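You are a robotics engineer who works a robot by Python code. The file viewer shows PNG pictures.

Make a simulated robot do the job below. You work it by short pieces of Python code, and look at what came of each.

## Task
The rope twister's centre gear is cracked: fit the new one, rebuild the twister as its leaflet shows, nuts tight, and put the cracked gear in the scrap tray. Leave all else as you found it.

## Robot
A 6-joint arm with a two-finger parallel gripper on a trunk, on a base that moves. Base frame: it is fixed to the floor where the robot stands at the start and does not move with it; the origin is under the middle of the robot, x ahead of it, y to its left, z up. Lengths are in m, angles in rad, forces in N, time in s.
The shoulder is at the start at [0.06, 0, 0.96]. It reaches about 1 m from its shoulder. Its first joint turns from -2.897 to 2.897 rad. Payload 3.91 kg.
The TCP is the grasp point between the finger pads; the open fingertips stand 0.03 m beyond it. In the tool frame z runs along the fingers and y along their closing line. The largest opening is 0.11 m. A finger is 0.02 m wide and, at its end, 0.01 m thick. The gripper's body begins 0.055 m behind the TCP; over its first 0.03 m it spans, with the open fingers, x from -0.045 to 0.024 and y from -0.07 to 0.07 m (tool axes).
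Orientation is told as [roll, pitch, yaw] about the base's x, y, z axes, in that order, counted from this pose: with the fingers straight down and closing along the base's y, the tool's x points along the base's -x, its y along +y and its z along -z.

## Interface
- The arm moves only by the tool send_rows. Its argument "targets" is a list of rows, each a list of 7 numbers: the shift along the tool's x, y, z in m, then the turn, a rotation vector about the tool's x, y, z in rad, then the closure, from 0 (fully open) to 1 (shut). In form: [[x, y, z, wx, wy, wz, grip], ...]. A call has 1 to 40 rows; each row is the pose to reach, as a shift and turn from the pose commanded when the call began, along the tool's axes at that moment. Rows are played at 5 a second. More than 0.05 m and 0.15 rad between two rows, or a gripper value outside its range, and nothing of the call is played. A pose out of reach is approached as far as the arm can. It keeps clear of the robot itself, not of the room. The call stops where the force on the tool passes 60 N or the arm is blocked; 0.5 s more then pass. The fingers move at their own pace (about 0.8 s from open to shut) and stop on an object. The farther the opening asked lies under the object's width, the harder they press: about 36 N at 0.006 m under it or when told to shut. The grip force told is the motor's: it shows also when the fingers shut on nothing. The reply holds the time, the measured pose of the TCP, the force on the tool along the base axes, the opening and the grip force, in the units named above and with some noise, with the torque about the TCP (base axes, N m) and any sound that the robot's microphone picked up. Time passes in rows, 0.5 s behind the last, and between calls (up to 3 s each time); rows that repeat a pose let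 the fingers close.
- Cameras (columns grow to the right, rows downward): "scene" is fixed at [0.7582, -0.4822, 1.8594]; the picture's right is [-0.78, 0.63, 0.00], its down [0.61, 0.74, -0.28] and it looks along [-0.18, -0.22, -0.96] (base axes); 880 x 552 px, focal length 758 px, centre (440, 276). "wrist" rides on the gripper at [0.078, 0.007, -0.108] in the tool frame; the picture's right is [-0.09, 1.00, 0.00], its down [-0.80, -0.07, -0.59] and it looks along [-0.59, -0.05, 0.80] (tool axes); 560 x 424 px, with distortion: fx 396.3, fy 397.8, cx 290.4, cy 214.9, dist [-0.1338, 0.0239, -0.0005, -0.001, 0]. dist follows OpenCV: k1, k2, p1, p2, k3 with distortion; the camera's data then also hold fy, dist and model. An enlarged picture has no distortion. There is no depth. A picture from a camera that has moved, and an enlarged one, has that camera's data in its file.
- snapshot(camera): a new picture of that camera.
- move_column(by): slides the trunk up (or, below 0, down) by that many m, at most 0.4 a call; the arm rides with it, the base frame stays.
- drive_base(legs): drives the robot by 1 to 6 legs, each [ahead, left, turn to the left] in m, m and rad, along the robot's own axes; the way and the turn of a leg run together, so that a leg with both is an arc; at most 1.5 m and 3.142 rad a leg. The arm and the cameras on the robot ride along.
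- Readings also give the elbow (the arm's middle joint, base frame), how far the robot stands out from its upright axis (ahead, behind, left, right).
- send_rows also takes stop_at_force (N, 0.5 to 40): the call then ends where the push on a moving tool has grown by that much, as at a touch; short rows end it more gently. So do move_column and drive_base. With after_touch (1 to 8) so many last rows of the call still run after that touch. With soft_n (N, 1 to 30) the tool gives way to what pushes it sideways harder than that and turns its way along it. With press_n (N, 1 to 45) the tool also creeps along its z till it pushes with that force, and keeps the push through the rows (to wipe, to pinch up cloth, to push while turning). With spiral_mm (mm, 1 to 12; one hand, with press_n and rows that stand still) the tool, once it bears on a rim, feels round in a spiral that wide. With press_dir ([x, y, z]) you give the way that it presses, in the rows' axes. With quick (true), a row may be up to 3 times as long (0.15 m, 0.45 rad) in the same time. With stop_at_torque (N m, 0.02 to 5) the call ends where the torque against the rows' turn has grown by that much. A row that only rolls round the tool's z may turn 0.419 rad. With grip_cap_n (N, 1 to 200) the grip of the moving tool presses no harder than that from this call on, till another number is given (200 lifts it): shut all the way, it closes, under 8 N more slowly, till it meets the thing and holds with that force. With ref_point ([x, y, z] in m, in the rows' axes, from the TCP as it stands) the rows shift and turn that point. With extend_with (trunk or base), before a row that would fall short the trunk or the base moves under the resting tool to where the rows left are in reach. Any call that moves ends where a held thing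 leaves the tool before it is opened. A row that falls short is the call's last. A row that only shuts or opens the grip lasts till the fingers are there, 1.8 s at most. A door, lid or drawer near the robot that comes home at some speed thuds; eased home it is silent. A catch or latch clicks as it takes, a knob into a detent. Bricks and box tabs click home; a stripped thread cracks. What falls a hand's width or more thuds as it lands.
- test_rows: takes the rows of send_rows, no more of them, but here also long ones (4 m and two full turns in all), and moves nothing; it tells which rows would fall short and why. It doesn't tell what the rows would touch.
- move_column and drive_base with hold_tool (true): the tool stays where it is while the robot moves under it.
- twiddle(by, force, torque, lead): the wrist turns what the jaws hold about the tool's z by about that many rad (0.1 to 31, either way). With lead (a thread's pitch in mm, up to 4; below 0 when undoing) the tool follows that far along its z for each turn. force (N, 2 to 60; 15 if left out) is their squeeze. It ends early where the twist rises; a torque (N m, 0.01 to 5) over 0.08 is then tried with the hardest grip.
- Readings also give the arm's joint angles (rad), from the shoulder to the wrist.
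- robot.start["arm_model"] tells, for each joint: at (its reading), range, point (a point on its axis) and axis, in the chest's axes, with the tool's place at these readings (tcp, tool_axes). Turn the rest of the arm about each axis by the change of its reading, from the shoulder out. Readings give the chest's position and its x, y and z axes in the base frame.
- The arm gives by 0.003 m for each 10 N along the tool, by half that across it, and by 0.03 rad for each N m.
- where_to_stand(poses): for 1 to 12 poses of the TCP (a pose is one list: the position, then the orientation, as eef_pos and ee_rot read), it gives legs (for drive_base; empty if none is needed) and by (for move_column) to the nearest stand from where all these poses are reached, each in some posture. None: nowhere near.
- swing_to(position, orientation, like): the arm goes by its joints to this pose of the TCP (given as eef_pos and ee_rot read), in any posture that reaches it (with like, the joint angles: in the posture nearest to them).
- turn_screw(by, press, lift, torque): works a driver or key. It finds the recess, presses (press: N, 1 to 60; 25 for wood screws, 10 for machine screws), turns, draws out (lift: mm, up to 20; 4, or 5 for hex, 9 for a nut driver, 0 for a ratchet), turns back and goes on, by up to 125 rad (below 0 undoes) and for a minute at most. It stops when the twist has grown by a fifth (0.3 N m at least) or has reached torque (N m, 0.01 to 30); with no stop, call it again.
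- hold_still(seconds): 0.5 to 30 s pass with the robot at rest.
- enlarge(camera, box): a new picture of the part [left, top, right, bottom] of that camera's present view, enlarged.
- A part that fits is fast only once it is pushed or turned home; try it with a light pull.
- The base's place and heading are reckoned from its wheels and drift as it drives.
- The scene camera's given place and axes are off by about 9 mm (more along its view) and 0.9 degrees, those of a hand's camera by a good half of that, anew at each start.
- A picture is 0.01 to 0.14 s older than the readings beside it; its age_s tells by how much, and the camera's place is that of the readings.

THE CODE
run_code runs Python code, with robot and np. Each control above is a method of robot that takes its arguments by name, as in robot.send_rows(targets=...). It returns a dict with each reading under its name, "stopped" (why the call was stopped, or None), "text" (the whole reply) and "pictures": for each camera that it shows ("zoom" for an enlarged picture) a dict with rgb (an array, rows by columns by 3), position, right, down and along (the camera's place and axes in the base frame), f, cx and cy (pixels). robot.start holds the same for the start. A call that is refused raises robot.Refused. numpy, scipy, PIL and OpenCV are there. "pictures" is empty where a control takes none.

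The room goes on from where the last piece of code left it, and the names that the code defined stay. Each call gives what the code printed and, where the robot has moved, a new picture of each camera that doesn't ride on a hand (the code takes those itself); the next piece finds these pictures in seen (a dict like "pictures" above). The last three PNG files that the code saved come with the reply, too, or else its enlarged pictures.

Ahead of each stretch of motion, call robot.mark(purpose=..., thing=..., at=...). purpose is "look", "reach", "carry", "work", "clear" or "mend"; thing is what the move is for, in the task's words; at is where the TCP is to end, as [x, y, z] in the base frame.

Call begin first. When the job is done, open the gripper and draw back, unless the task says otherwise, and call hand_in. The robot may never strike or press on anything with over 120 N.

Request:
begin()

```text
The code runs in /workdir/runs/start0.
time_s: 0.0
eef_pos: [0.4259, -0.1084, 0.9686]
ee_rot: [0.0, 0.0, -0.001]
force: [0.5, 0.5, -0.2]
torque: [0.0, 0.03, 0.03]
width: 0.1101
grasp_force: 0.0
joint angles: [0.113, 0.3, 0.0, 1.754, 0.0, 1.087, -0.113]
elbow: [0.1377, -0.0101, 1.3885]
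trunk travel left (down, up): [-0.375, 0.165]
robot x, y, heading: [-0.0038, 0.0013, -0.001]
stands out: [0.479, 0.28, 0.28, 0.28]
chest position: [0.0002, -0.0007, 0.9607]
chest axes: [[1.0, 0.0, -0.0005], [0.0, 1.0, 0.0002], [0.0005, -0.0002, 1.0]]
at 0 s; pictures: scene
```

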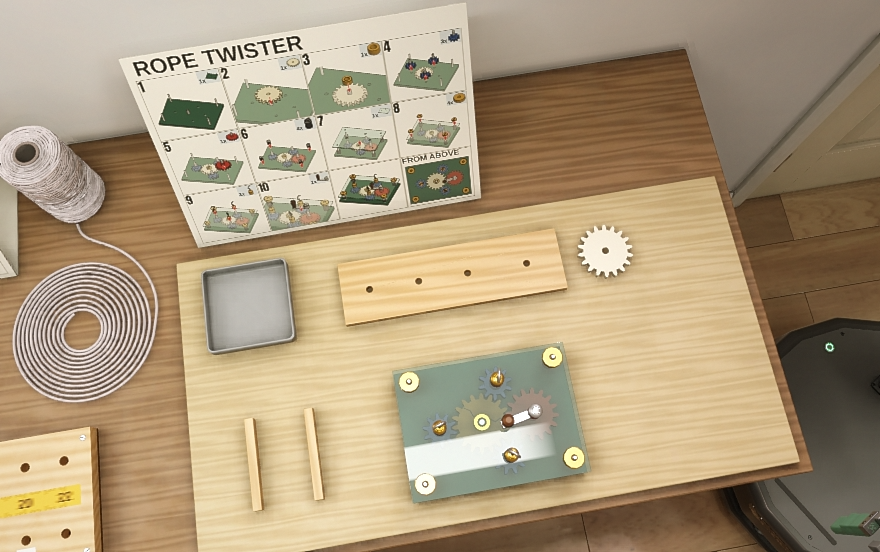

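```python
import numpy as np, cv2
from PIL import Image
print(robot.start.keys())
for k,v in robot.start.items():
    if k not in('pictures',): print(k, v)
p=robot.start['pictures']
for c in p: print(c,{k:(v if k!='rgb' else v.shape) for k,v in p[c].items()})
def save(pic,name):
    Image.fromarray(pic['rgb']).save(name)
r=robot.enlarge(camera='scene',box=[110,0,490,255]); save(r['pictures']['zoom'],'a.png'); print(r['text'])
r=robot.enlarge(camera='scene',box=[380,330,600,510]); save(r['pictures']['zoom'],'b.png')
print({k:(v if k!='rgb' else v.shape) for k,v in r['pictures']['zoom'].items()})
r=robot.snapshot(camera='wrist'); save(r['pictures']['wrist'],'c.png')
print({k:(v if k!='rgb' else v.shape) for k,v in r['pictures']['wrist'].items()})
```

```text
dict_keys(['stopped', 'text', 'time_s', 'eef_pos', 'ee_rot', 'force', 'torque', 'width', 'grasp_force', 'joint angles', 'elbow', 'trunk travel left (down, up)', 'robot x, y, heading', 'stands out', 'chest position', 'chest axes', 'pictures', 'arm_model'])
stopped None
text time_s: 0.0
eef_pos: [0.4259, -0.1084, 0.9686]
ee_rot: [0.0, 0.0, -0.001]
force: [0.5, 0.5, -0.2]
torque: [0.0, 0.03, 0.03]
width: 0.1101
grasp_force: 0.0
joint angles: [0.113, 0.3, 0.0, 1.754, 0.0, 1.087, -0.113]
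elbow: [0.1377, -0.0101, 1.3885]
trunk travel left (down, up): [-0.375, 0.165]
robot x, y, heading: [-0.0038, 0.0013, -0.001]
stands out: [0.479, 0.28, 0.28, 0.28]
chest position: [0.0002, -0.0007, 0.9607]
chest axes: [[1.0, 0.0, -0.0005], [0.0, 1.0, 0.0002], [0.0005, -0.0002, 1.0]]
time_s 0.0
eef_pos [0.4259, -0.1084, 0.9686]
ee_rot [0.0, 0.0, -0.001]
force [0.5, 0.5, -0.2]
torque [0.0, 0.03, 0.03]
width 0.1101
grasp_force 0.0
joint angles [0.113, 0.3, 0.0, 1.754, 0.0, 1.087, -0.113]
elbow [0.1377, -0.0101, 1.3885]
trunk travel left (down, up) [-0.375, 0.165]
robot x, y, heading [-0.0038, 0.0013, -0.001]
stands out [0.479, 0.28, 0.28, 0.28]
chest position [0.0002, -0.0007, 0.9607]
chest axes [[1.0, 0.0, -0.0005], [0.0, 1.0, 0.0002], [0.0005, -0.0002, 1.0]]
arm_model {'at': [0.11432, 0.2995, 0.0, 1.7544, -0.00017, 1.08769, -0.11432], 'range': [[-2.86234, 2.86234], [-1.46608, 2.05949], [0.0, 0.0], [0.03491, 2.6529], [-2.86234, 2.86234], [-2.00713, 2.00713], [-3.00197, 3.00197]], 'point': [[0.0596, 0.0002, -0.1798], [0.0595, 0.0002, 0.0002], [0.0972, -0.0041, 0.1234], [0.1378, -0.0087, 0.4258], [0.2162, -0.0177, 0.3281], [0.4242, -0.1071, 0.2145], [0.4242, -0.1072, 0.1445]], 'axis': [[0.0005, -0.0002, -1.0], [0.1141, 0.9935, -0.0002], [0.0, 0.0, 0.0], [0.1141, 0.9935, -0.0002], [0.88, -0.1011, -0.4641], [0.114, 0.9935, -0.0003], [0.0005, -0.0003, -1.0]], 'slides': [False, False, False, False, False, False, False], 'tcp': [0.4243, -0.1072, 0.0095], 'tool_axes': [[-1.0, 0.0, -0.0005], [0.0, 1.0, -0.0003], [0.0005, -0.0003, -1.0]]}
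scene {'position': array([ 0.7582, -0.4822,  1.8594]), 'right': array([-0.7755,  0.6313,  0.    ]), 'down': array([ 0.6053,  0.7436, -0.284 ]), 'along': array([-0.1793, -0.2202, -0.9588]), 'f': 758.3, 'cx': 440.0, 'cy': 276.0, 'age_s': 0.1, 'rgb': (552, 880, 3)}
wrist {'position': array([ 0.3479, -0.0998,  1.0771]), 'right': array([ 8.770e-02,  9.961e-01, -7.000e-04]), 'down': array([ 0.8008, -0.07  ,  0.5949]), 'along': array([ 0.5926, -0.0527, -0.8038]), 'f': 396.3, 'cx': 290.4, 'cy': 214.9, 'fy': 397.8, 'dist': array([-0.1338,  0.0239, -0.0005, -0.001 ,  0.    ]), 'model': 'radial', 'age_s': 0.087, 'rgb': (424, 560, 3)}
2.16 times; it has an f, cx and cy of its own
{'position': array([ 0.7582, -0.4822,  1.8594]), 'right': array([-0.7755,  0.6313,  0.    ]), 'down': array([ 0.6053,  0.7436, -0.284 ]), 'along': array([-0.1793, -0.2202, -0.9588]), 'f': 2325.5, 'cx': 286.7, 'cy': -165.6, 'age_s': 0.1, 'rgb': (552, 880, 3)}
{'position': array([ 0.3479, -0.0998,  1.0771]), 'right': array([ 8.770e-02,  9.961e-01, -7.000e-04]), 'down': array([ 0.8008, -0.07  ,  0.5949]), 'along': array([ 0.5926, -0.0527, -0.8038]), 'f': 396.3, 'cx': 290.4, 'cy': 214.9, 'fy': 397.8, 'dist': array([-0.1338,  0.0239, -0.0005, -0.001 ,  0.    ]), 'model': 'radial', 'age_s': 0.087, 'rgb': (424, 560, 3)}
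at 0 s; pictures: a.png, b.png, c.png
```

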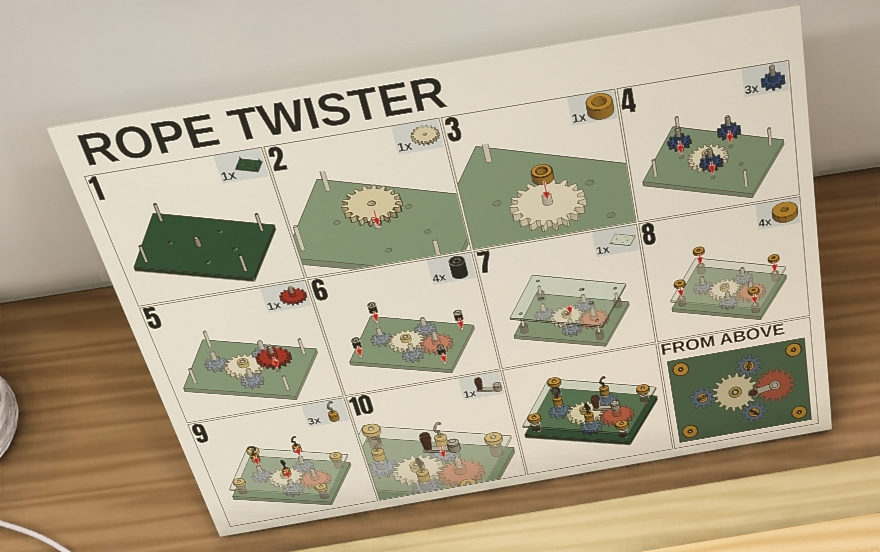

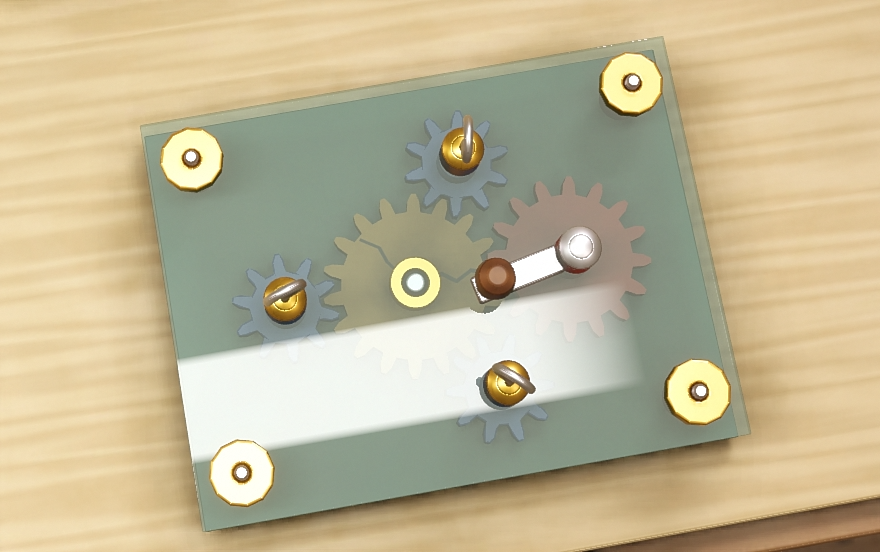

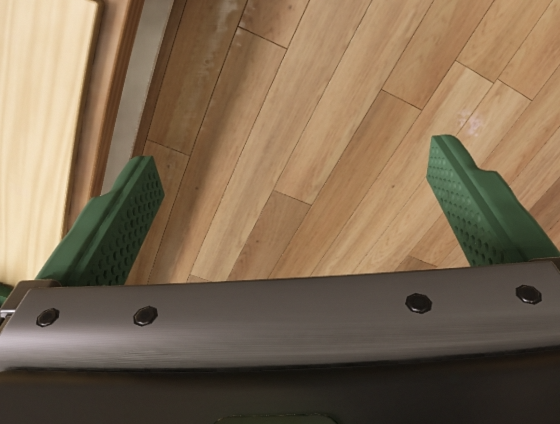

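```python
def zoom(box,name,cam='scene'):
    r=robot.enlarge(camera=cam,box=box); save(r['pictures']['zoom'],name); return r['pictures']['zoom']
zoom([135,55,315,165],'a.png'); zoom([300,25,480,135],'b.png'); zoom([160,125,340,245],'c.png')
```

```text
at 0 s; pictures: a.png, b.png, c.png
```

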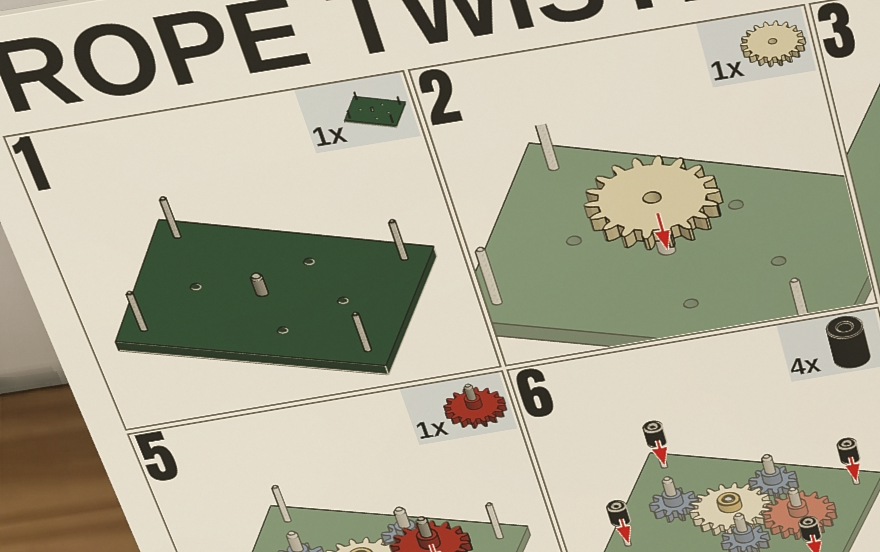

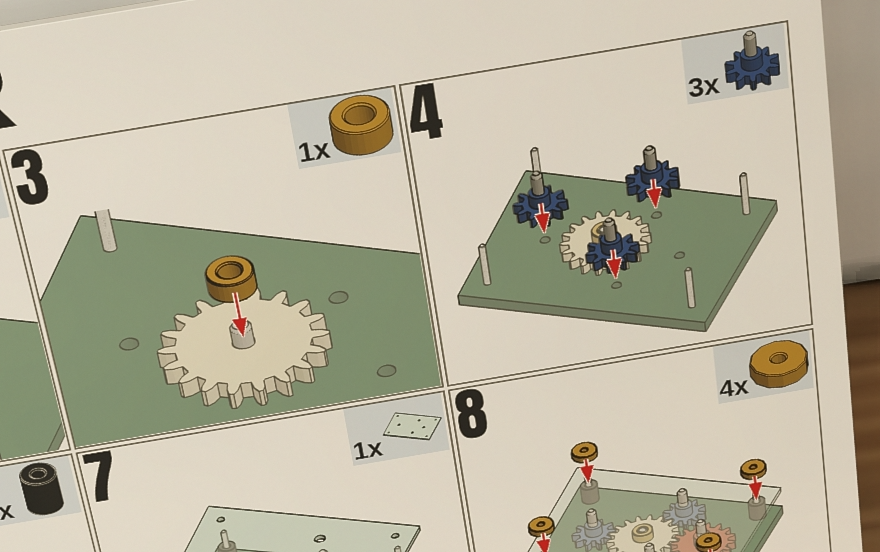

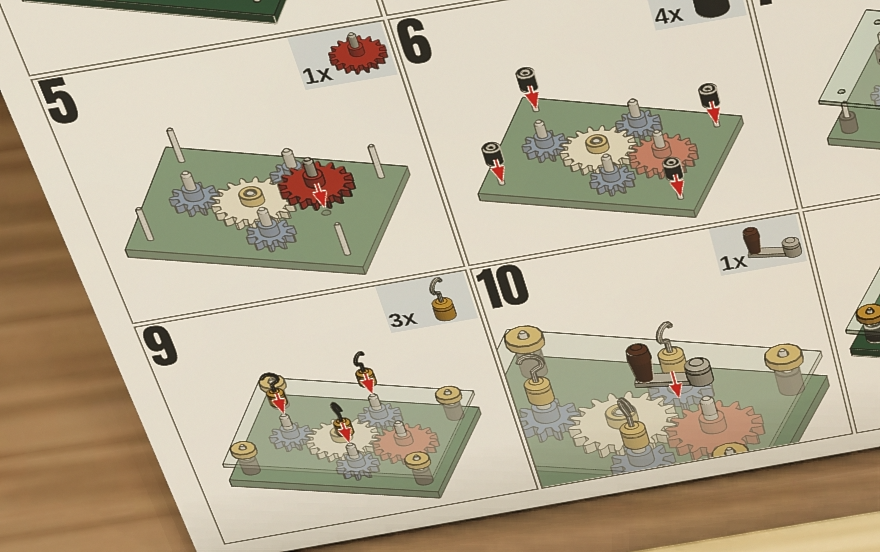

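```python
zoom([320,85,480,175],'a.png'); zoom([190,165,340,245],'b.png'); zoom([330,140,480,220],'c.png')
```

```text
at 0 s; pictures: a.png, b.png, c.png
```

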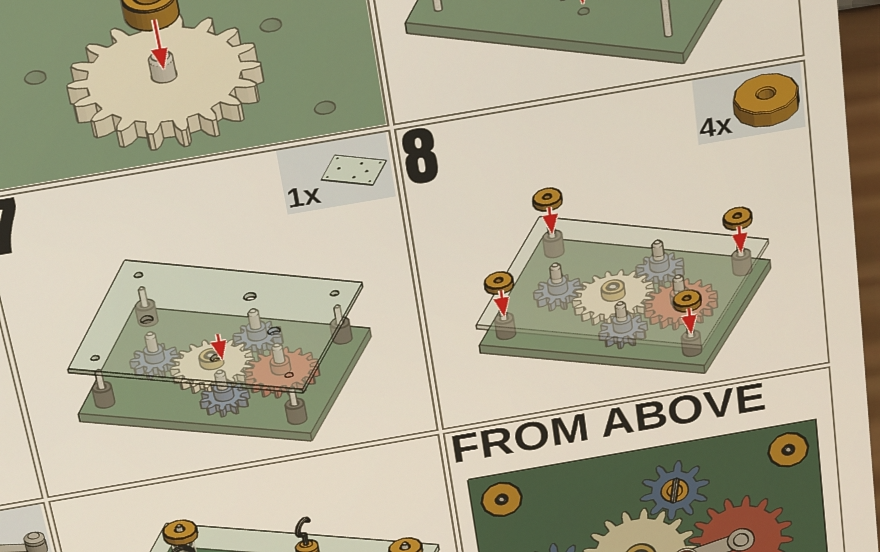

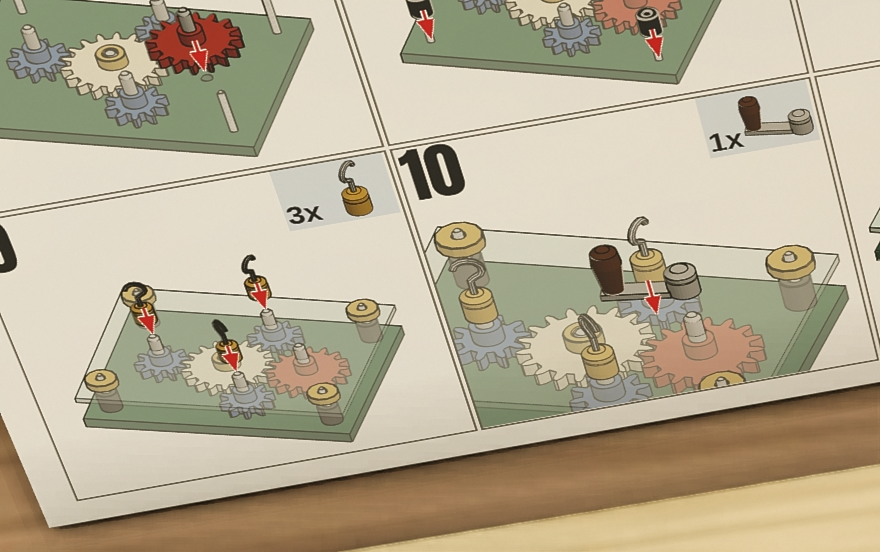

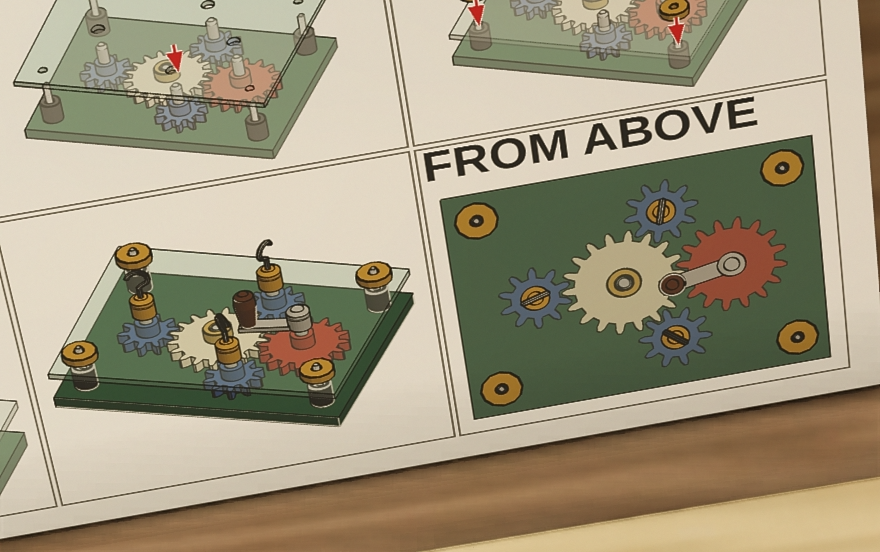

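```python
import time
Z={}
Z['c']=zoom([420,375,566,467],'a.png'); Z['g']=zoom([520,205,666,297],'b.png'); Z['l']=zoom([170,240,400,530],'c.png')
S0=robot.snapshot(camera='scene')['pictures']['scene']; W0=robot.snapshot(camera='wrist')['pictures']['wrist']
def ray(p,u,v):
    if 'dist' in p and p['dist'] is not None:
        K=np.array([[p['f'],0,p['cx']],[0,p.get('fy',p['f']),p['cy']],[0,0,1]])
        x,y=cv2.undistortPointsIter(np.array([[[u,v]]],float),K,np.array(p['dist']),None,None,(3,50,1e-9))[0,0]
    else:
        x=(u-p['cx'])/p['f']; y=(v-p['cy'])/p.get('fy',p['f'])
    d=np.array(p['along'])+x*np.array(p['right'])+y*np.array(p['down'])
    return np.array(p['position']),d
def onz(p,u,v,z):
    o,d=ray(p,u,v); return o+d*(z-o[2])/d[2]
for z in (0.7,0.75,0.8,0.85,0.9):
    a=onz(S0,799,463,z); b=onz(S0,310,546,z)
    n=np.cross(b-a,[0,0,1]); n/=np.linalg.norm(n)
    print(z,a.round(3),b.round(3),[round(float((onz(W0,u,v,z)-a)@n),4) for u,v in((99,2),(64,225))])
```

```text
0.7 [ 0.311 -0.187  0.7  ] [ 0.943 -0.552  0.7  ] [0.0426, 0.0408]
0.75 [ 0.33 -0.2   0.75] [ 0.935 -0.549  0.75 ] [0.0231, 0.0215]
0.8 [ 0.349 -0.212  0.8  ] [ 0.927 -0.546  0.8  ] [0.0036, 0.0023]
0.85 [ 0.369 -0.225  0.85 ] [ 0.919 -0.543  0.85 ] [-0.0159, -0.017]
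0.9 [ 0.388 -0.238  0.9  ] [ 0.911 -0.54   0.9  ] [-0.0354, -0.0363]
at 0 s; pictures: a.png, b.png, c.png
```

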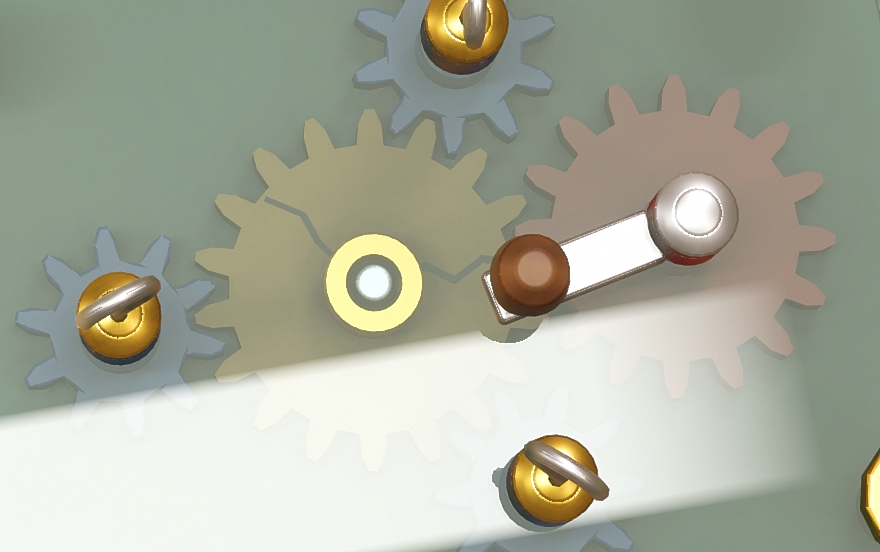

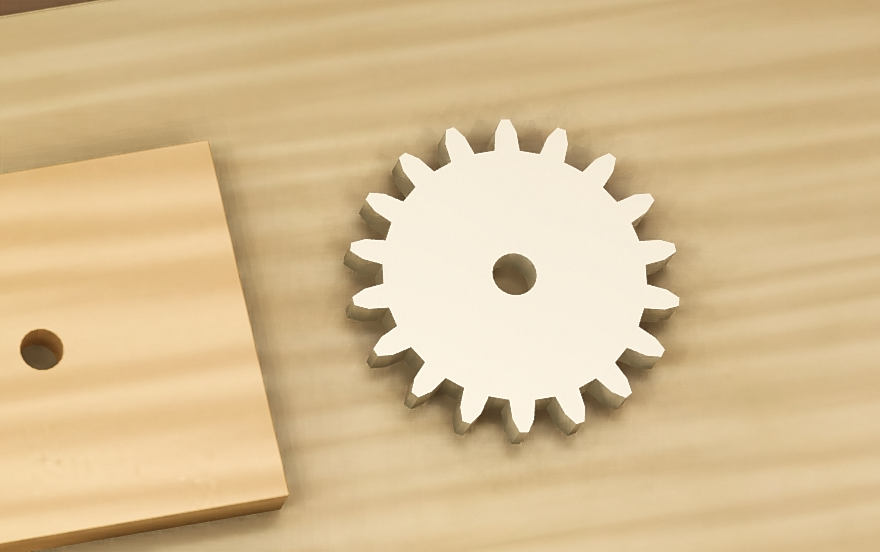

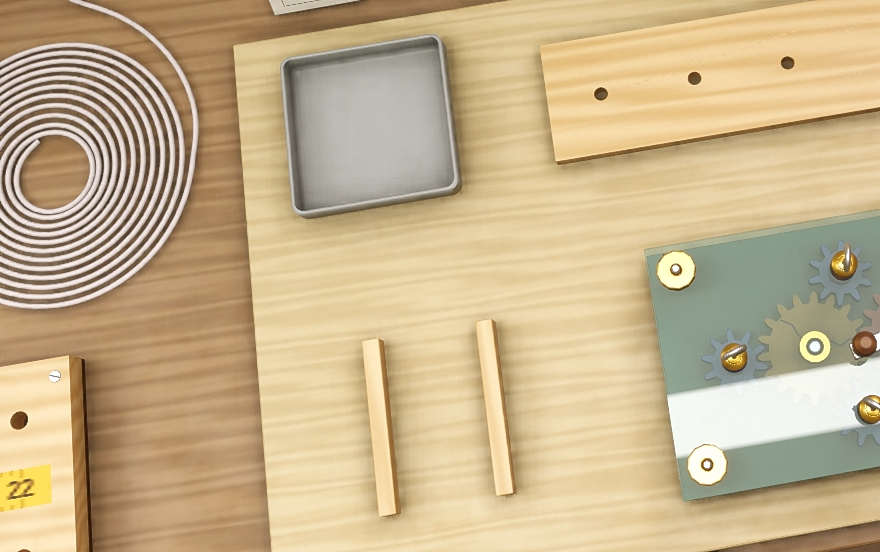

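```python
zt=0.808
a=onz(S0,799,463,zt); b=onz(S0,310,546,zt)
ex=(a-b)/np.linalg.norm(a-b); ey=np.cross([0,0,1],ex)
print('ex',ex,'ey',ey,np.degrees(np.arctan2(ey[1],ey[0])))
O=onz(S0,482,422,zt+0.03); O[2]=zt
print(O)
pts={'nutBL':(409,382,.045),'nutBR':(552.5,357,.045),'nutFR':(574,457.5,.045),'nutFL':(425,484,.045),'hookL':(439.5,428,.055),'hookB':(497,379,.055),'hookF':(511.5,455,.055),'crank':(535.5,410.5,.055),'knob':(508.5,420,.075),
'new':(605.3,250.7,.01),'h1':(369.5,289,.015),'h2':(418.5,281,.015),'h3':(467.5,273,.015),'h4':(526.5,263,.015),'tray':(249,306,0),'r1a':(250,419,.015),'r1b':(257,510,.015),'r2a':(309,408,.015),'r2b':(319,499,.015),
'cvBL':(392,371,.04),'cvBR':(562.5,342,.04),'cvFR':(590.5,471.5,.04),'cvFL':(412.5,503,.04),'bdFR':(799,463,0),'bdBR':(715,177,0),'bdBL':(177,264,0),'tblFR':(812,471,-.005),'leafL':(200,247,0),'leafR':(481,199,0)}
for k,(u,v,h) in pts.items():
    P=onz(S0,u,v,zt+h); print(k,P.round(3),np.round([(P-O)@ex,(P-O)@ey],4))
print('robot',np.round([(-O)@ex,(-O)@ey],3))
```

```text
ex [-0.86620619  0.49968674  0.        ] ey [-0.49968674 -0.86620619  0.        ] -119.97927699297477
[ 0.65166327 -0.52459314  0.808     ]
nutBL [ 0.695 -0.625  0.853] [-0.0877  0.0658]
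nutBR [ 0.524 -0.53   0.853] [0.1074 0.0683]
nutFR [ 0.59  -0.414  0.853] [ 0.1084 -0.0649]
nutFL [ 0.76  -0.51   0.853] [-0.0868 -0.0668]
hookL [ 0.702 -0.552  0.863] [-0.0574 -0.001 ]
hookB [ 0.603 -0.554  0.863] [0.0275 0.0497]
hookF [ 0.652 -0.468  0.863] [ 0.0283 -0.0493]
crank [ 0.591 -0.491  0.863] [0.0696 0.0012]
knob [ 0.629 -0.503  0.883] [ 0.0306 -0.0069]
new [ 0.354 -0.6    0.818] [0.2202 0.2141]
h1 [ 0.654 -0.768  0.823] [-0.1239  0.21  ]
h2 [ 0.593 -0.734  0.823] [-0.0535  0.2106]
h3 [ 0.531 -0.699  0.823] [0.0173 0.2112]
h4 [ 0.456 -0.657  0.823] [0.1033 0.2125]
tray [ 0.802 -0.861  0.808] [-0.2981  0.2168]
r1a [ 0.89  -0.726  0.823] [-0.3075  0.0552]
r1b [ 0.951 -0.624  0.823] [-0.3089 -0.0635]
r2a [ 0.82  -0.688  0.823] [-0.2272  0.0571]
r2b [ 0.88  -0.584  0.823] [-0.2274 -0.0627]
cvBL [ 0.703 -0.652  0.848] [-0.1081  0.0848]
cvBR [ 0.499 -0.537  0.848] [0.1258 0.0871]
cvFR [ 0.585 -0.387  0.848] [ 0.1267 -0.0854]
cvFL [ 0.787 -0.502  0.848] [-0.1062 -0.0873]
bdFR [ 0.352 -0.214  0.808] [ 0.4143 -0.1191]
bdBR [ 0.143 -0.583  0.808] [0.4117 0.3049]
bdBL [ 0.846 -0.979  0.808] [-0.3958  0.2963]
tblFR [ 0.344 -0.195  0.803] [ 0.4309 -0.1322]
leafL [ 0.806 -0.98   0.808] [-0.3609  0.3171]
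leafR [ 0.439 -0.778  0.808] [0.058  0.3259]
robot [ 0.827 -0.129]
at 0 s; pictures: none, as the robot has not moved
```

```python
from scipy.spatial.transform import Rotation as Rot
from scipy.optimize import least_squares
R0=np.diag([-1.,1,-1])
def e2R(e): return Rot.from_euler('xyz',e).as_matrix()@R0
def R2e(R): return Rot.from_matrix(R@R0.T).as_euler('xyz')
AM=robot.start['arm_model']
def fk(q):
    R=np.eye(3); t=np.zeros(3); pts=[]
    for i in range(7):
        ax=np.array(AM['axis'][i]); p=np.array(AM['point'][i]); pts.append(R@p+t)
        if np.linalg.norm(ax)<.5: continue
        Ri=Rot.from_rotvec(ax/np.linalg.norm(ax)*(q[i]-AM['at'][i])).as_matrix()
        t=t+R@(p-Ri@p); R=R@Ri
    return R@np.array(AM['tcp'])+t, R@np.array(AM['tool_axes']).T, pts
idx=[0,1,3,4,5,6]; lo=np.array([AM['range'][i][0] for i in idx]); hi=np.array([AM['range'][i][1] for i in idx])
def ik(p,R,q0):
    def f(x):
        q=np.zeros(7); q[idx]=x; a,B,_=fk(q)
        return np.r_[a-p,0.3*Rot.from_matrix(B@R.T).as_rotvec()]
    s=least_squares(f,np.clip(np.array(q0)[idx],lo+1e-3,hi-1e-3),bounds=(lo,hi)); q=np.zeros(7); q[idx]=s.x
    return q,np.linalg.norm(s.fun)
hd=np.arctan2(ey[1],ey[0])
def T(x,y,h): return O+x*ex+y*ey+np.array([0,0,h])
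def Rdown(psi): return e2R([0,0,hd+psi])
Rlev=e2R([np.pi/2,0,hd-np.pi/2]); Rlev2=e2R([-np.pi/2,0,hd+np.pi/2])
poses={'nutBL':(T(-.088,.066,.07),Rdown(0)),'nutFR':(T(.108,-.065,.07),Rdown(0)),'new':(T(.22,.214,.03),Rdown(np.pi/2)),'tray':(T(-.298,.21,.04),Rdown(0)),
 'cov':(T(0.01,-.092,.04),Rlev),'covR':(T(-.267,-.092,.025),Rlev),'park':(T(.3,-.05,.03),Rdown(0))}
r=robot.where_to_stand(poses=[list(p)+list(R2e(R)) for p,R in poses.values()]); print(r['text'])
for sy in (-.48,-.52):
  for sx in (-.03,):
    for zc in (0.86,0.96):
        base=T(sx,sy-.06,0); base[2]=zc; Rb=Rot.from_euler('z',hd).as_matrix()
        print('shoulder',sx,sy,zc)
        for k,(p,R) in poses.items():
            q,e=ik(Rb.T@(p-base),Rb.T@R,[0,.3,0,2.0,0,-1 if k[:3]=='cov' else 1,0]); print('  ',k,q.round(2),round(e,4))
```

```text
legs: [[0.6, -0.075, 0.0], [0.0, 0.0, -1.047]]
by: 0.1
shoulder -0.03 -0.48 0.86
   nutBL [-0.22  0.64  0.    1.23  0.    1.28  0.22] 0.0
   nutFR [ 0.17  0.41  0.    1.58  0.    1.15 -0.17] 0.0
   new [ 0.26  1.16  0.    0.37  0.    1.61 -1.83] 0.0
   tray [-0.46  1.16  0.    0.33  0.    1.64  0.46] 0.0
   cov [-0.14  0.78  0.    2.45  0.14 -1.66  1.58] 0.0
   covR [-1.02  0.76  0.    1.99  1.05 -1.37  1.23] 0.0
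   park [ 0.53  0.67  0.    1.3  -0.    1.17 -0.53] 0.0
shoulder -0.03 -0.48 0.96
   nutBL [-0.22  0.76  0.    1.34  0.    1.05  0.22] 0.0
   nutFR [ 0.17  0.56  0.    1.7   0.    0.88 -0.17] 0.0
   new [ 0.26  1.23  0.    0.51  0.    1.41 -1.83] 0.0
   tray [-0.46  1.23  0.    0.48  0.    1.43  0.46] 0.0
   cov [-0.14  1.24  0.    2.36  0.15 -2.01  1.64] 0.0039
   covR [-1.02  1.09  0.    1.93  1.03 -1.51  1.47] 0.0
   park [ 0.53  0.81  0.    1.39 -0.    0.95 -0.53] 0.0
shoulder -0.03 -0.52 0.86
   nutBL [-0.21  0.72  0.    1.08  0.    1.34  0.21] 0.0
   nutFR [ 0.16  0.49  0.    1.47  0.    1.19 -0.16] 0.0
   new [ 0.24  1.32  0.    0.03 -0.    1.77 -1.81] 0.0054
   tray [-0.44  1.31  0.    0.03 -0.    1.78  0.44] 0.0089
   cov [-0.11  0.74  0.    2.34  0.11 -1.51  1.56] 0.0
   covR [-0.93  0.77  0.    1.93  0.97 -1.31  1.21] 0.0
   park [ 0.5   0.73  0.    1.19 -0.    1.22 -0.5 ] 0.0
shoulder -0.03 -0.52 0.96
   nutBL [-0.21  0.83  0.    1.19  0.    1.11  0.21] 0.0
   nutFR [ 0.16  0.63  0.    1.58  0.    0.93 -0.16] 0.0
   new [ 0.24  1.38  0.    0.18  0.    1.58 -1.82] 0.0
   tray [-0.44  1.39  0.    0.14  0.    1.61  0.44] 0.0
   cov [-0.11  1.16  0.    2.27  0.12 -1.86  1.6 ] 0.0
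   covR [-0.93  1.08  0.    1.87  0.94 -1.46  1.42] 0.0
   park [ 0.5   0.86  0.    1.27 -0.    1.01 -0.5 ] 0.0
at 0 s; pictures: scene
```

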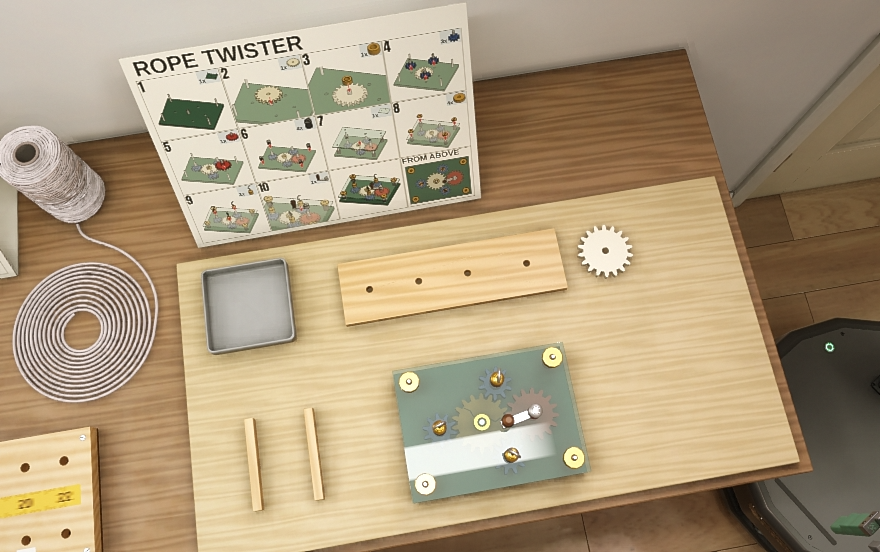

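```python
cur_p=np.array(robot.start['eef_pos']); cur_R=e2R(robot.start['ee_rot'])
def rel(p0,R0_,p,R,g): return list(R0_.T@(np.array(p)-p0))+list(Rot.from_matrix(R0_.T@R).as_rotvec())+[g]
for nm,Rl in (('camL',e2R([np.pi/2,0,-np.pi/2])),('camR',e2R([-np.pi/2,0,np.pi/2]))):
  for d,dz in ((0.39,0.0),(0.39,-0.05),(0.41,-0.08),(0.43,0)):
    rows=[rel(cur_p,cur_R,[0.06+d+.05,-0.04,0.96+dz+0.1],Rl,0),rel(cur_p,cur_R,[0.06+d-.04,-0.04,0.96+dz],Rl,0),rel(cur_p,cur_R,[0.06+d,-0.04,0.96+dz],Rl,0),rel(cur_p,cur_R,[0.06+d,0.24,0.96+dz],Rl,0)]
    print(nm,d,dz,robot.test_rows(targets=rows)['text'])
```

```text
camL 0.39 0.0 would fall short: row 4 (row 4: joint 4 at its end (1 is at the shoulder); short by 0.226 m and 0.0 rad; another posture of the arm reaches the last pose; with extend_with the robot looks for a place from which the rows are in reach)
camL 0.39 -0.05 would fall short: row 4 (row 4: joint 4 at its end (1 is at the shoulder); short by 0.225 m and 0.0 rad; another posture of the arm reaches the last pose; with extend_with the robot looks for a place from which the rows are in reach)
camL 0.41 -0.08 would fall short: row 4 (row 4: joint 4 at its end (1 is at the shoulder); short by 0.23 m and 0.0 rad; another posture of the arm reaches the last pose; with extend_with the robot looks for a place from which the rows are in reach)
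camL 0.43 0 would fall short: row 4 (row 4: joint 4 at its end (1 is at the shoulder); short by 0.239 m and 0.0 rad; another posture of the arm reaches the last pose; with extend_with the robot looks for a place from which the rows are in reach)
camR 0.39 0.0 would fall short: row 1, 2, 3, 4 (row 1: joint 4 at its end (1 is at the shoulder); short by 0.044 m and 0.698 rad; another posture of the arm reaches the last pose; with extend_with the robot looks for a place from which the rows are in reach)
camR 0.39 -0.05 would fall short: row 1, 2, 3, 4 (row 1: joint 4 at its end (1 is at the shoulder); short by 0.037 m and 0.75 rad; another posture of the arm reaches the last pose; with extend_with the robot looks for a place from which the rows are in reach)
camR 0.41 -0.08 would fall short: row 1, 2, 3, 4 (row 1: joint 4 at its end (1 is at the shoulder); short by 0.04 m and 0.75 rad; another posture of the arm reaches the last pose; with extend_with the robot looks for a place from which the rows are in reach)
camR 0.43 0 would fall short: row 1, 2, 3, 4 (row 1: joint 4 at its end (1 is at the shoulder); short by 0.051 m and 0.681 rad; another posture of the arm reaches the last pose; with extend_with the robot looks for a place from which the rows are in reach)
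at 0 s; pictures: scene
```

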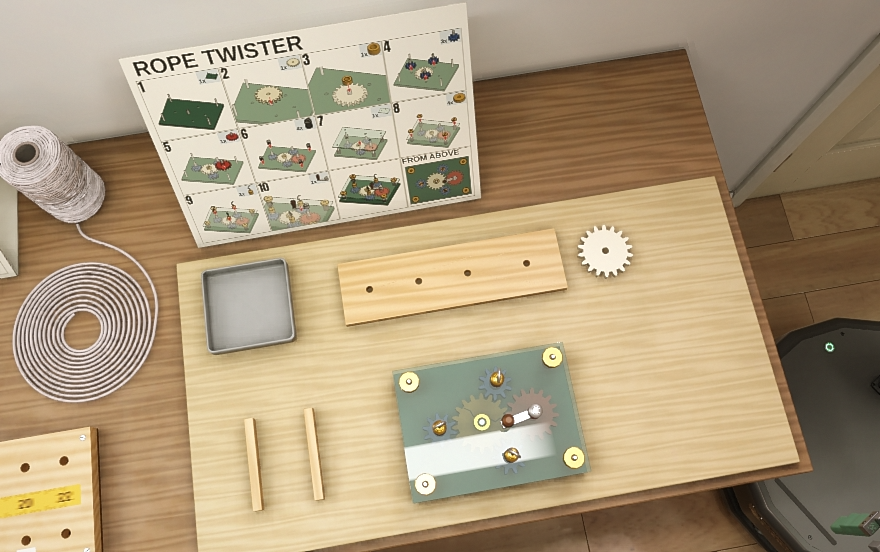

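```python
goal=T(-.03,-.545,0)[:2]; th=hd
V=np.array([[np.sin(th)/th,-(1-np.cos(th))/th],[(1-np.cos(th))/th,np.sin(th)/th]])
v=np.linalg.solve(V,goal); print(goal,v,th)
corner=onz(S0,812,471,0.803)[:2]
dm=9
for s in np.linspace(.01,1,100):
    t=th*s; Vs=np.array([[np.sin(t)/t,-(1-np.cos(t))/t],[(1-np.cos(t))/t,np.sin(t)/t]]); p=Vs@v*s
    pt=np.array([(p-O[:2])@ex[:2],(p-O[:2])@ey[:2]])
    dm=min(dm,np.hypot(max(pt[0]-.431,0),max(-.132-pt[1],0)))
print('clear',dm)
assert dm>0.37
LOG=[]
def st(r,show=True):
    global last
    last=r; LOG.append({k:v for k,v in r.items() if k!='pictures'})
    if show: print(r['text'])
    return r
robot.mark(purpose='reach',thing='rope twister',at=[0.47,-0.07,1.03])
tgt=np.array([0.47,-0.07,1.03])
rows=[rel(cur_p,cur_R,cur_p+(tgt-cur_p)*s,cur_R,0) for s in (.15,.5,.85,1)]
st(robot.send_rows(targets=rows),False)
robot.mark(purpose='reach',thing='rope twister',at=[float(x) for x in T(0.04,-0.075,0.222)])
st(robot.drive_base(legs=[[float(v[0]),float(v[1]),float(th)]]))
r=robot.snapshot(camera='wrist'); save(r['pictures']['wrist'],'a.png'); print(r.keys()); print(r['text'])
```

```text
[ 0.94997873 -0.06750137] [0.64517268 0.95382229] -2.0940334176896913
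clear 0.3912264123062573
time_s: 7.2
eef_pos: [0.7196, -0.4441, 1.0303]
ee_rot: [0.0, 0.002, -1.99]
force: [0.1, 0.9, 0.1]
torque: [0.04, 0.02, -0.01]
width: 0.1101
grasp_force: 0.1
joint angles: [0.009, 0.297, 0.0, 1.562, 0.0, 1.283, -0.009]
elbow: [0.9165, -0.1688, 1.3863]
trunk travel left (down, up): [-0.375, 0.165]
robot x, y, heading: [0.9742, -0.0435, -1.988]
stands out: [0.515, 0.28, 0.28, 0.28]
chest position: [0.9727, -0.0432, 0.9605]
chest axes: [[-0.406, -0.9139, -0.001], [0.9139, -0.406, -0.0003], [-0.0001, -0.0011, 1.0]]
cut short: leg 1
dict_keys(['stopped', 'text', 'taken', 'pictures'])
taken
at 7 s; pictures: scene, a.png
```

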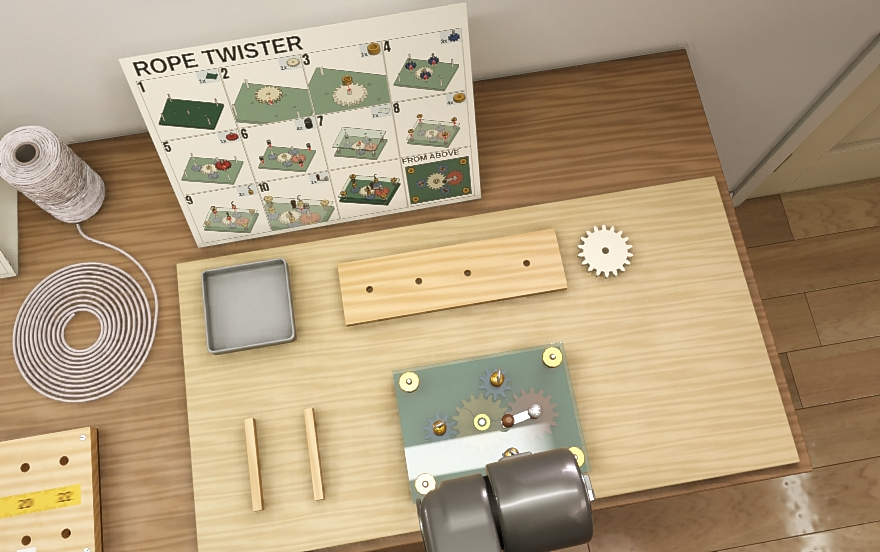

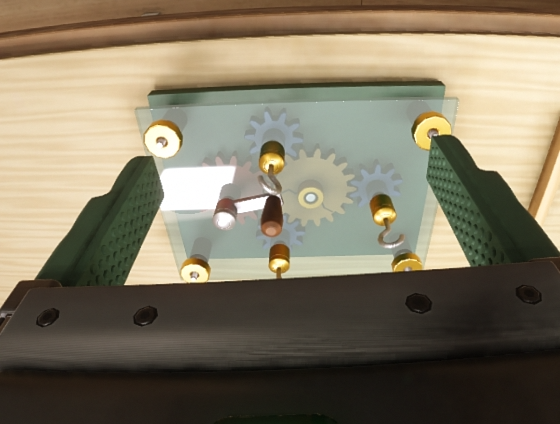

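```python
print(last['stopped'])
for i in range(4):
    p=robot.snapshot(camera='wrist')['pictures']['wrist']; print(p['position'],p['along'],p['right'])
V1={}
V1['all']=zoom([120,60,470,300],'a.png','wrist')
V1['l']=zoom([130,100,330,290],'b.png','wrist')
V1['r']=zoom([280,90,480,280],'c.png','wrist')
for k in V1: print({kk:(v if kk!='rgb' else v.shape) for kk,v in V1[k].items()})
```

```text
None
[ 0.7574 -0.3735  1.139 ] [-0.288  -0.5185 -0.8052] [ 8.743e-01 -4.854e-01 -1.000e-04]
[ 0.7574 -0.3735  1.139 ] [-0.288  -0.5185 -0.8052] [ 8.743e-01 -4.854e-01 -1.000e-04]
[ 0.7574 -0.3735  1.139 ] [-0.288  -0.5185 -0.8052] [ 8.743e-01 -4.854e-01 -1.000e-04]
[ 0.7574 -0.3735  1.139 ] [-0.288  -0.5185 -0.8052] [ 8.743e-01 -4.854e-01 -1.000e-04]
{'position': array([ 0.7574, -0.3735,  1.139 ]), 'right': array([ 8.743e-01, -4.854e-01, -1.000e-04]), 'down': array([-0.3907, -0.7039,  0.5931]), 'along': array([-0.288 , -0.5185, -0.8052]), 'f': 603.9, 'cx': 271.5, 'cy': 266.5, 'age_s': 0.078, 'rgb': (420, 560, 3)}
{'position': array([ 0.7574, -0.3735,  1.139 ]), 'right': array([ 8.743e-01, -4.854e-01, -1.000e-04]), 'down': array([-0.3907, -0.7039,  0.5931]), 'along': array([-0.288 , -0.5185, -0.8052]), 'f': 852.8, 'cx': 414.9, 'cy': 254.4, 'age_s': 0.078, 'rgb': (420, 560, 3)}
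{'position': array([ 0.7574, -0.3735,  1.139 ]), 'right': array([ 8.743e-01, -4.854e-01, -1.000e-04]), 'down': array([-0.3907, -0.7039,  0.5931]), 'along': array([-0.288 , -0.5185, -0.8052]), 'f': 841.9, 'cx': 79.8, 'cy': 276.8, 'age_s': 0.078, 'rgb': (420, 560, 3)}
at 7 s; pictures: a.png, b.png, c.png
```

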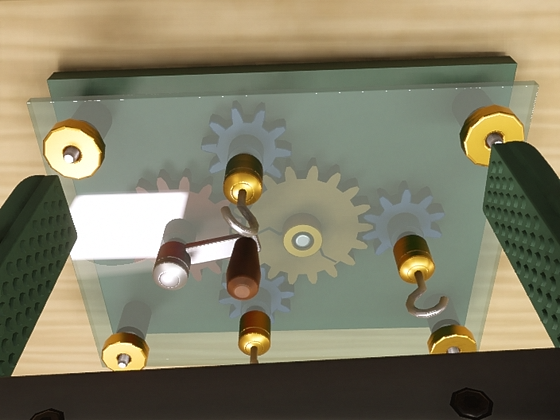

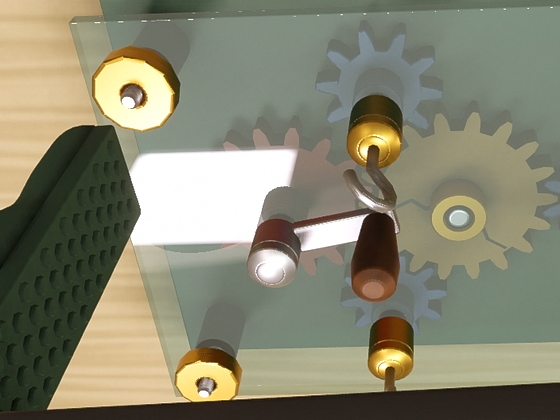

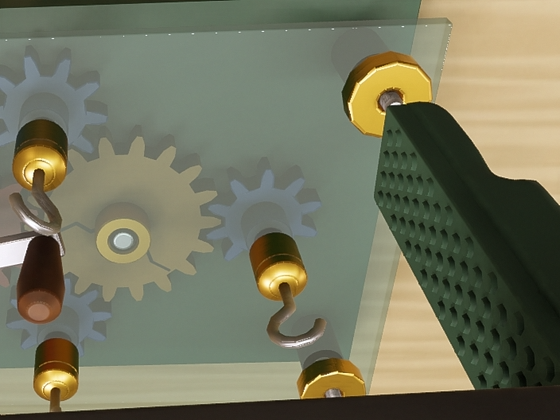

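```python
import pickle
from scipy import ndimage as ndi
def mosaic(cam,box,zf=5):
    W,H=(560,420) if cam=='wrist' else (880,552)
    tw,th_=W/zf,H/zf
    x0,y0,x1,y1=box
    nx=max(1,int(np.ceil((x1-x0-tw)/(tw*.92)))+1); ny=max(1,int(np.ceil((y1-y0-th_)/(th_*.92)))+1)
    tiles=[]
    for yy in (np.linspace(y0,y1-th_,ny) if ny>1 else [max(0,(y0+y1-th_)/2)]):
        for xx in (np.linspace(x0,x1-tw,nx) if nx>1 else [max(0,(x0+x1-tw)/2)]):
            tiles.append(robot.enlarge(camera=cam,box=[int(round(xx)),int(round(yy)),int(round(xx+tw)),int(round(yy+th_))])['pictures']['zoom'])
    F=(396.3 if cam=='wrist' else 758.3)*zf
    ext=np.array([[(-t['cx'])/t['f'],(-t['cy'])/t['f'],(t['rgb'].shape[1]-t['cx'])/t['f'],(t['rgb'].shape[0]-t['cy'])/t['f']] for t in tiles])
    cx=-ext[:,0].min()*F; cy=-ext[:,1].min()*F
    Wm=int(ext[:,2].max()*F+cx); Hm=int(ext[:,3].max()*F+cy)
    acc=np.zeros((Hm,Wm,3),np.float32); wt=np.zeros((Hm,Wm),np.float32)
    for t in tiles:
        s=F/t['f']; h,w=t['rgb'].shape[:2]
        M=np.array([[s,0,cx-s*(t['cx']-.5)],[0,s,cy-s*(t['cy']-.5)]])
        ww=np.minimum.outer(np.minimum(np.arange(h)+1,h-np.arange(h)),np.minimum(np.arange(w)+1,w-np.arange(w))).clip(0,30).astype(np.float32)
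        a=cv2.warpAffine(t['rgb'].astype(np.float32),M,(Wm,Hm),flags=cv2.INTER_LINEAR,borderMode=cv2.BORDER_REPLICATE); b=cv2.warpAffine(ww,M,(Wm,Hm))
        acc+=a*b[...,None]; wt+=b
    m={k:tiles[0][k] for k in('position','right','down','along')}
    m.update(rgb=(acc/np.maximum(wt,1e-6)[...,None]).clip(0,255).astype(np.uint8),f=F,cx=cx,cy=cy,cam=cam,eef=np.array(last['eef_pos']),rot=np.array(last['ee_rot']))
    return m
t0=time.time()
M={}
M['w1']=mosaic('wrist',[0,10,560,295],5); print(time.time()-t0,M['w1']['rgb'].shape)
M['s1']=mosaic('scene',[170,170,810,530],5); print(time.time()-t0,M['s1']['rgb'].shape)
def show(img,name,maxw=1400):
    if img.shape[1]>maxw: img=cv2.resize(img,None,fx=maxw/img.shape[1],fy=maxw/img.shape[1],interpolation=cv2.INTER_AREA)
    Image.fromarray(img).save(name)
show(M['w1']['rgb'],'a.png'); show(M['s1']['rgb'],'b.png')
```

```text
14.76649022102356 (1600, 3130, 3)
28.30909538269043 (1802, 3204, 3)
at 7 s; pictures: a.png, b.png
```

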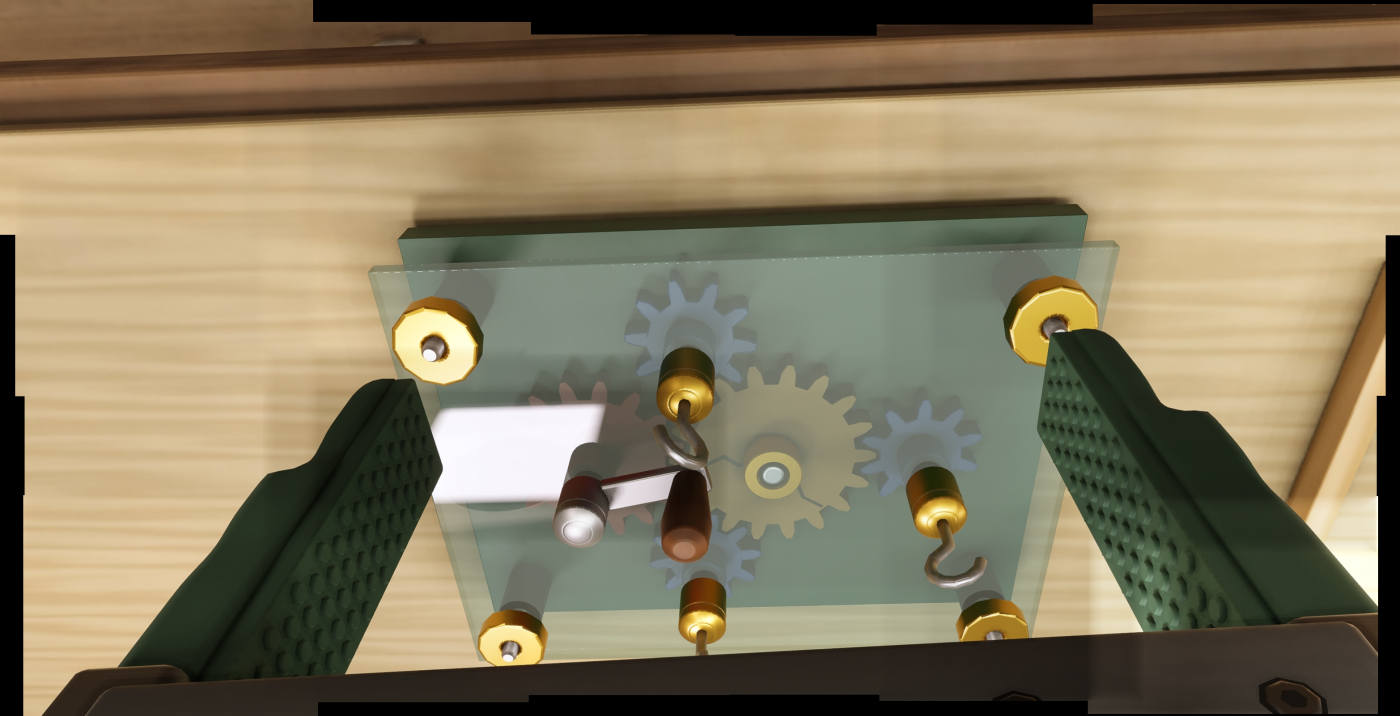

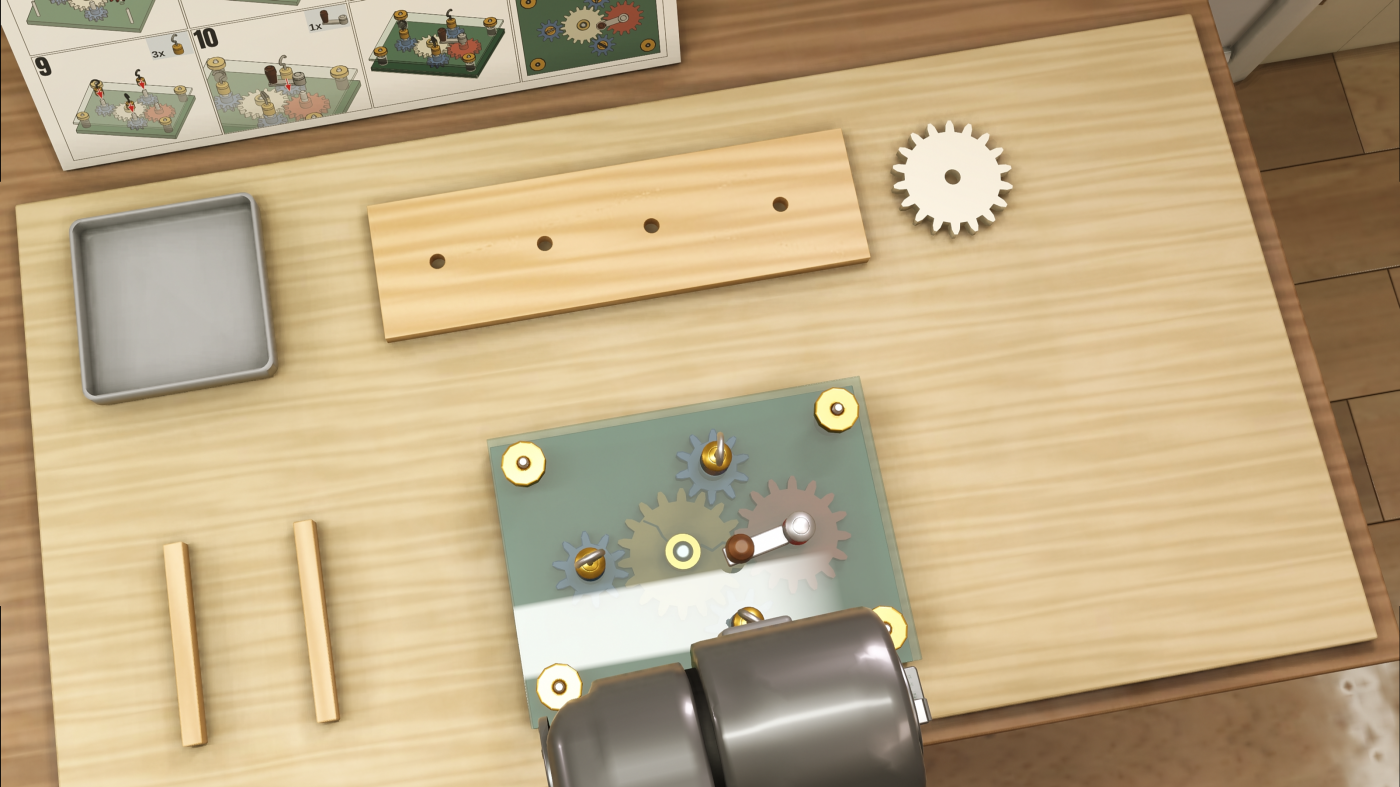

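```python
from PIL import ImageDraw
def crop(m,u,v,half=60,out=340,marks=(),step=20):
    s=out/(2*half); u=int(round(u)); v=int(round(v))
    Mx=np.array([[s,0,-(u-half)*s+ (s-1)/2],[0,s,-(v-half)*s+(s-1)/2]])
    im=Image.fromarray(cv2.warpAffine(m['rgb'],Mx,(out,out),flags=cv2.INTER_CUBIC)); d=ImageDraw.Draw(im)
    for t in range(int(np.ceil((u-half)/step))*step,u+half,step):
        x=(t-(u-half))*s; d.line([x,0,x,7],fill=(255,0,0)); d.line([x,out-7,x,out],fill=(255,0,0)); d.text((x+1,7),str(t),fill=(255,0,0))
    for t in range(int(np.ceil((v-half)/step))*step,v+half,step):
        y=(t-(v-half))*s; d.line([0,y,7,y],fill=(255,0,0)); d.line([out-7,y,out,y],fill=(255,0,0)); d.text((8,y-5),str(t),fill=(255,0,0))
    for (a,b) in marks:
        x=(a-(u-half))*s; y=(b-(v-half))*s
        if len(marks)>12: d.point([x,y],fill=(255,0,255))
        else: d.line([x-5,y,x+5,y],fill=(255,0,255)); d.line([x,y-5,x,y+5],fill=(255,0,255))
    return np.array(im)
def sheet(ims,name,n=4):
    ims=list(ims)
    while len(ims)%n: ims.append(np.zeros_like(ims[0]))
    Image.fromarray(np.vstack([np.hstack(ims[i:i+n]) for i in range(0,len(ims),n)])).save(name)
k=3130/1400
pw=[(412,380),(441,468),(1050,335),(1039,428),(368,271),(1119,246),(398,239),(1087,214),(431,353),(1054,333),(510,654),(773,475)]
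sheet([crop(M['w1'],u*k,v*k,50,marks=[(u*k,v*k)]) for u,v in pw],'a.png')
w=M['w1']; Rt=e2R(w['rot'])
def projn(m,P):
    d=np.asarray(P)-m['position']; z=d@m['along']
    return np.stack([m['cx']+m['f']*(d@m['right'])/z,m['cy']+m['f']*(d@m['down'])/z],-1)
for y in(-.055,.055):
    for x in (.01,-.01): print(x,y,projn(w,w['eef']+Rt@[x,y,.03]))
print(Rt.T@(w['position']-w['eef']),Rt.T@w['right'],Rt.T@w['down'],Rt.T@w['along'])
```

```text
0.01 -0.055 [934.95769977 867.64787487]
-0.01 -0.055 [1004.37255755 1076.3300248 ]
0.01 0.055 [2352.79574506  755.02563909]
-0.01 0.055 [2321.08659102  979.29624222]
[ 0.08009008  0.00579048 -0.10854004] [-8.75017380e-02  9.96171220e-01 -7.50035094e-05] [-0.80079174 -0.07035993 -0.59470277] [-0.59243961 -0.05201633  0.80401673]
at 7 s; pictures: a.png
```

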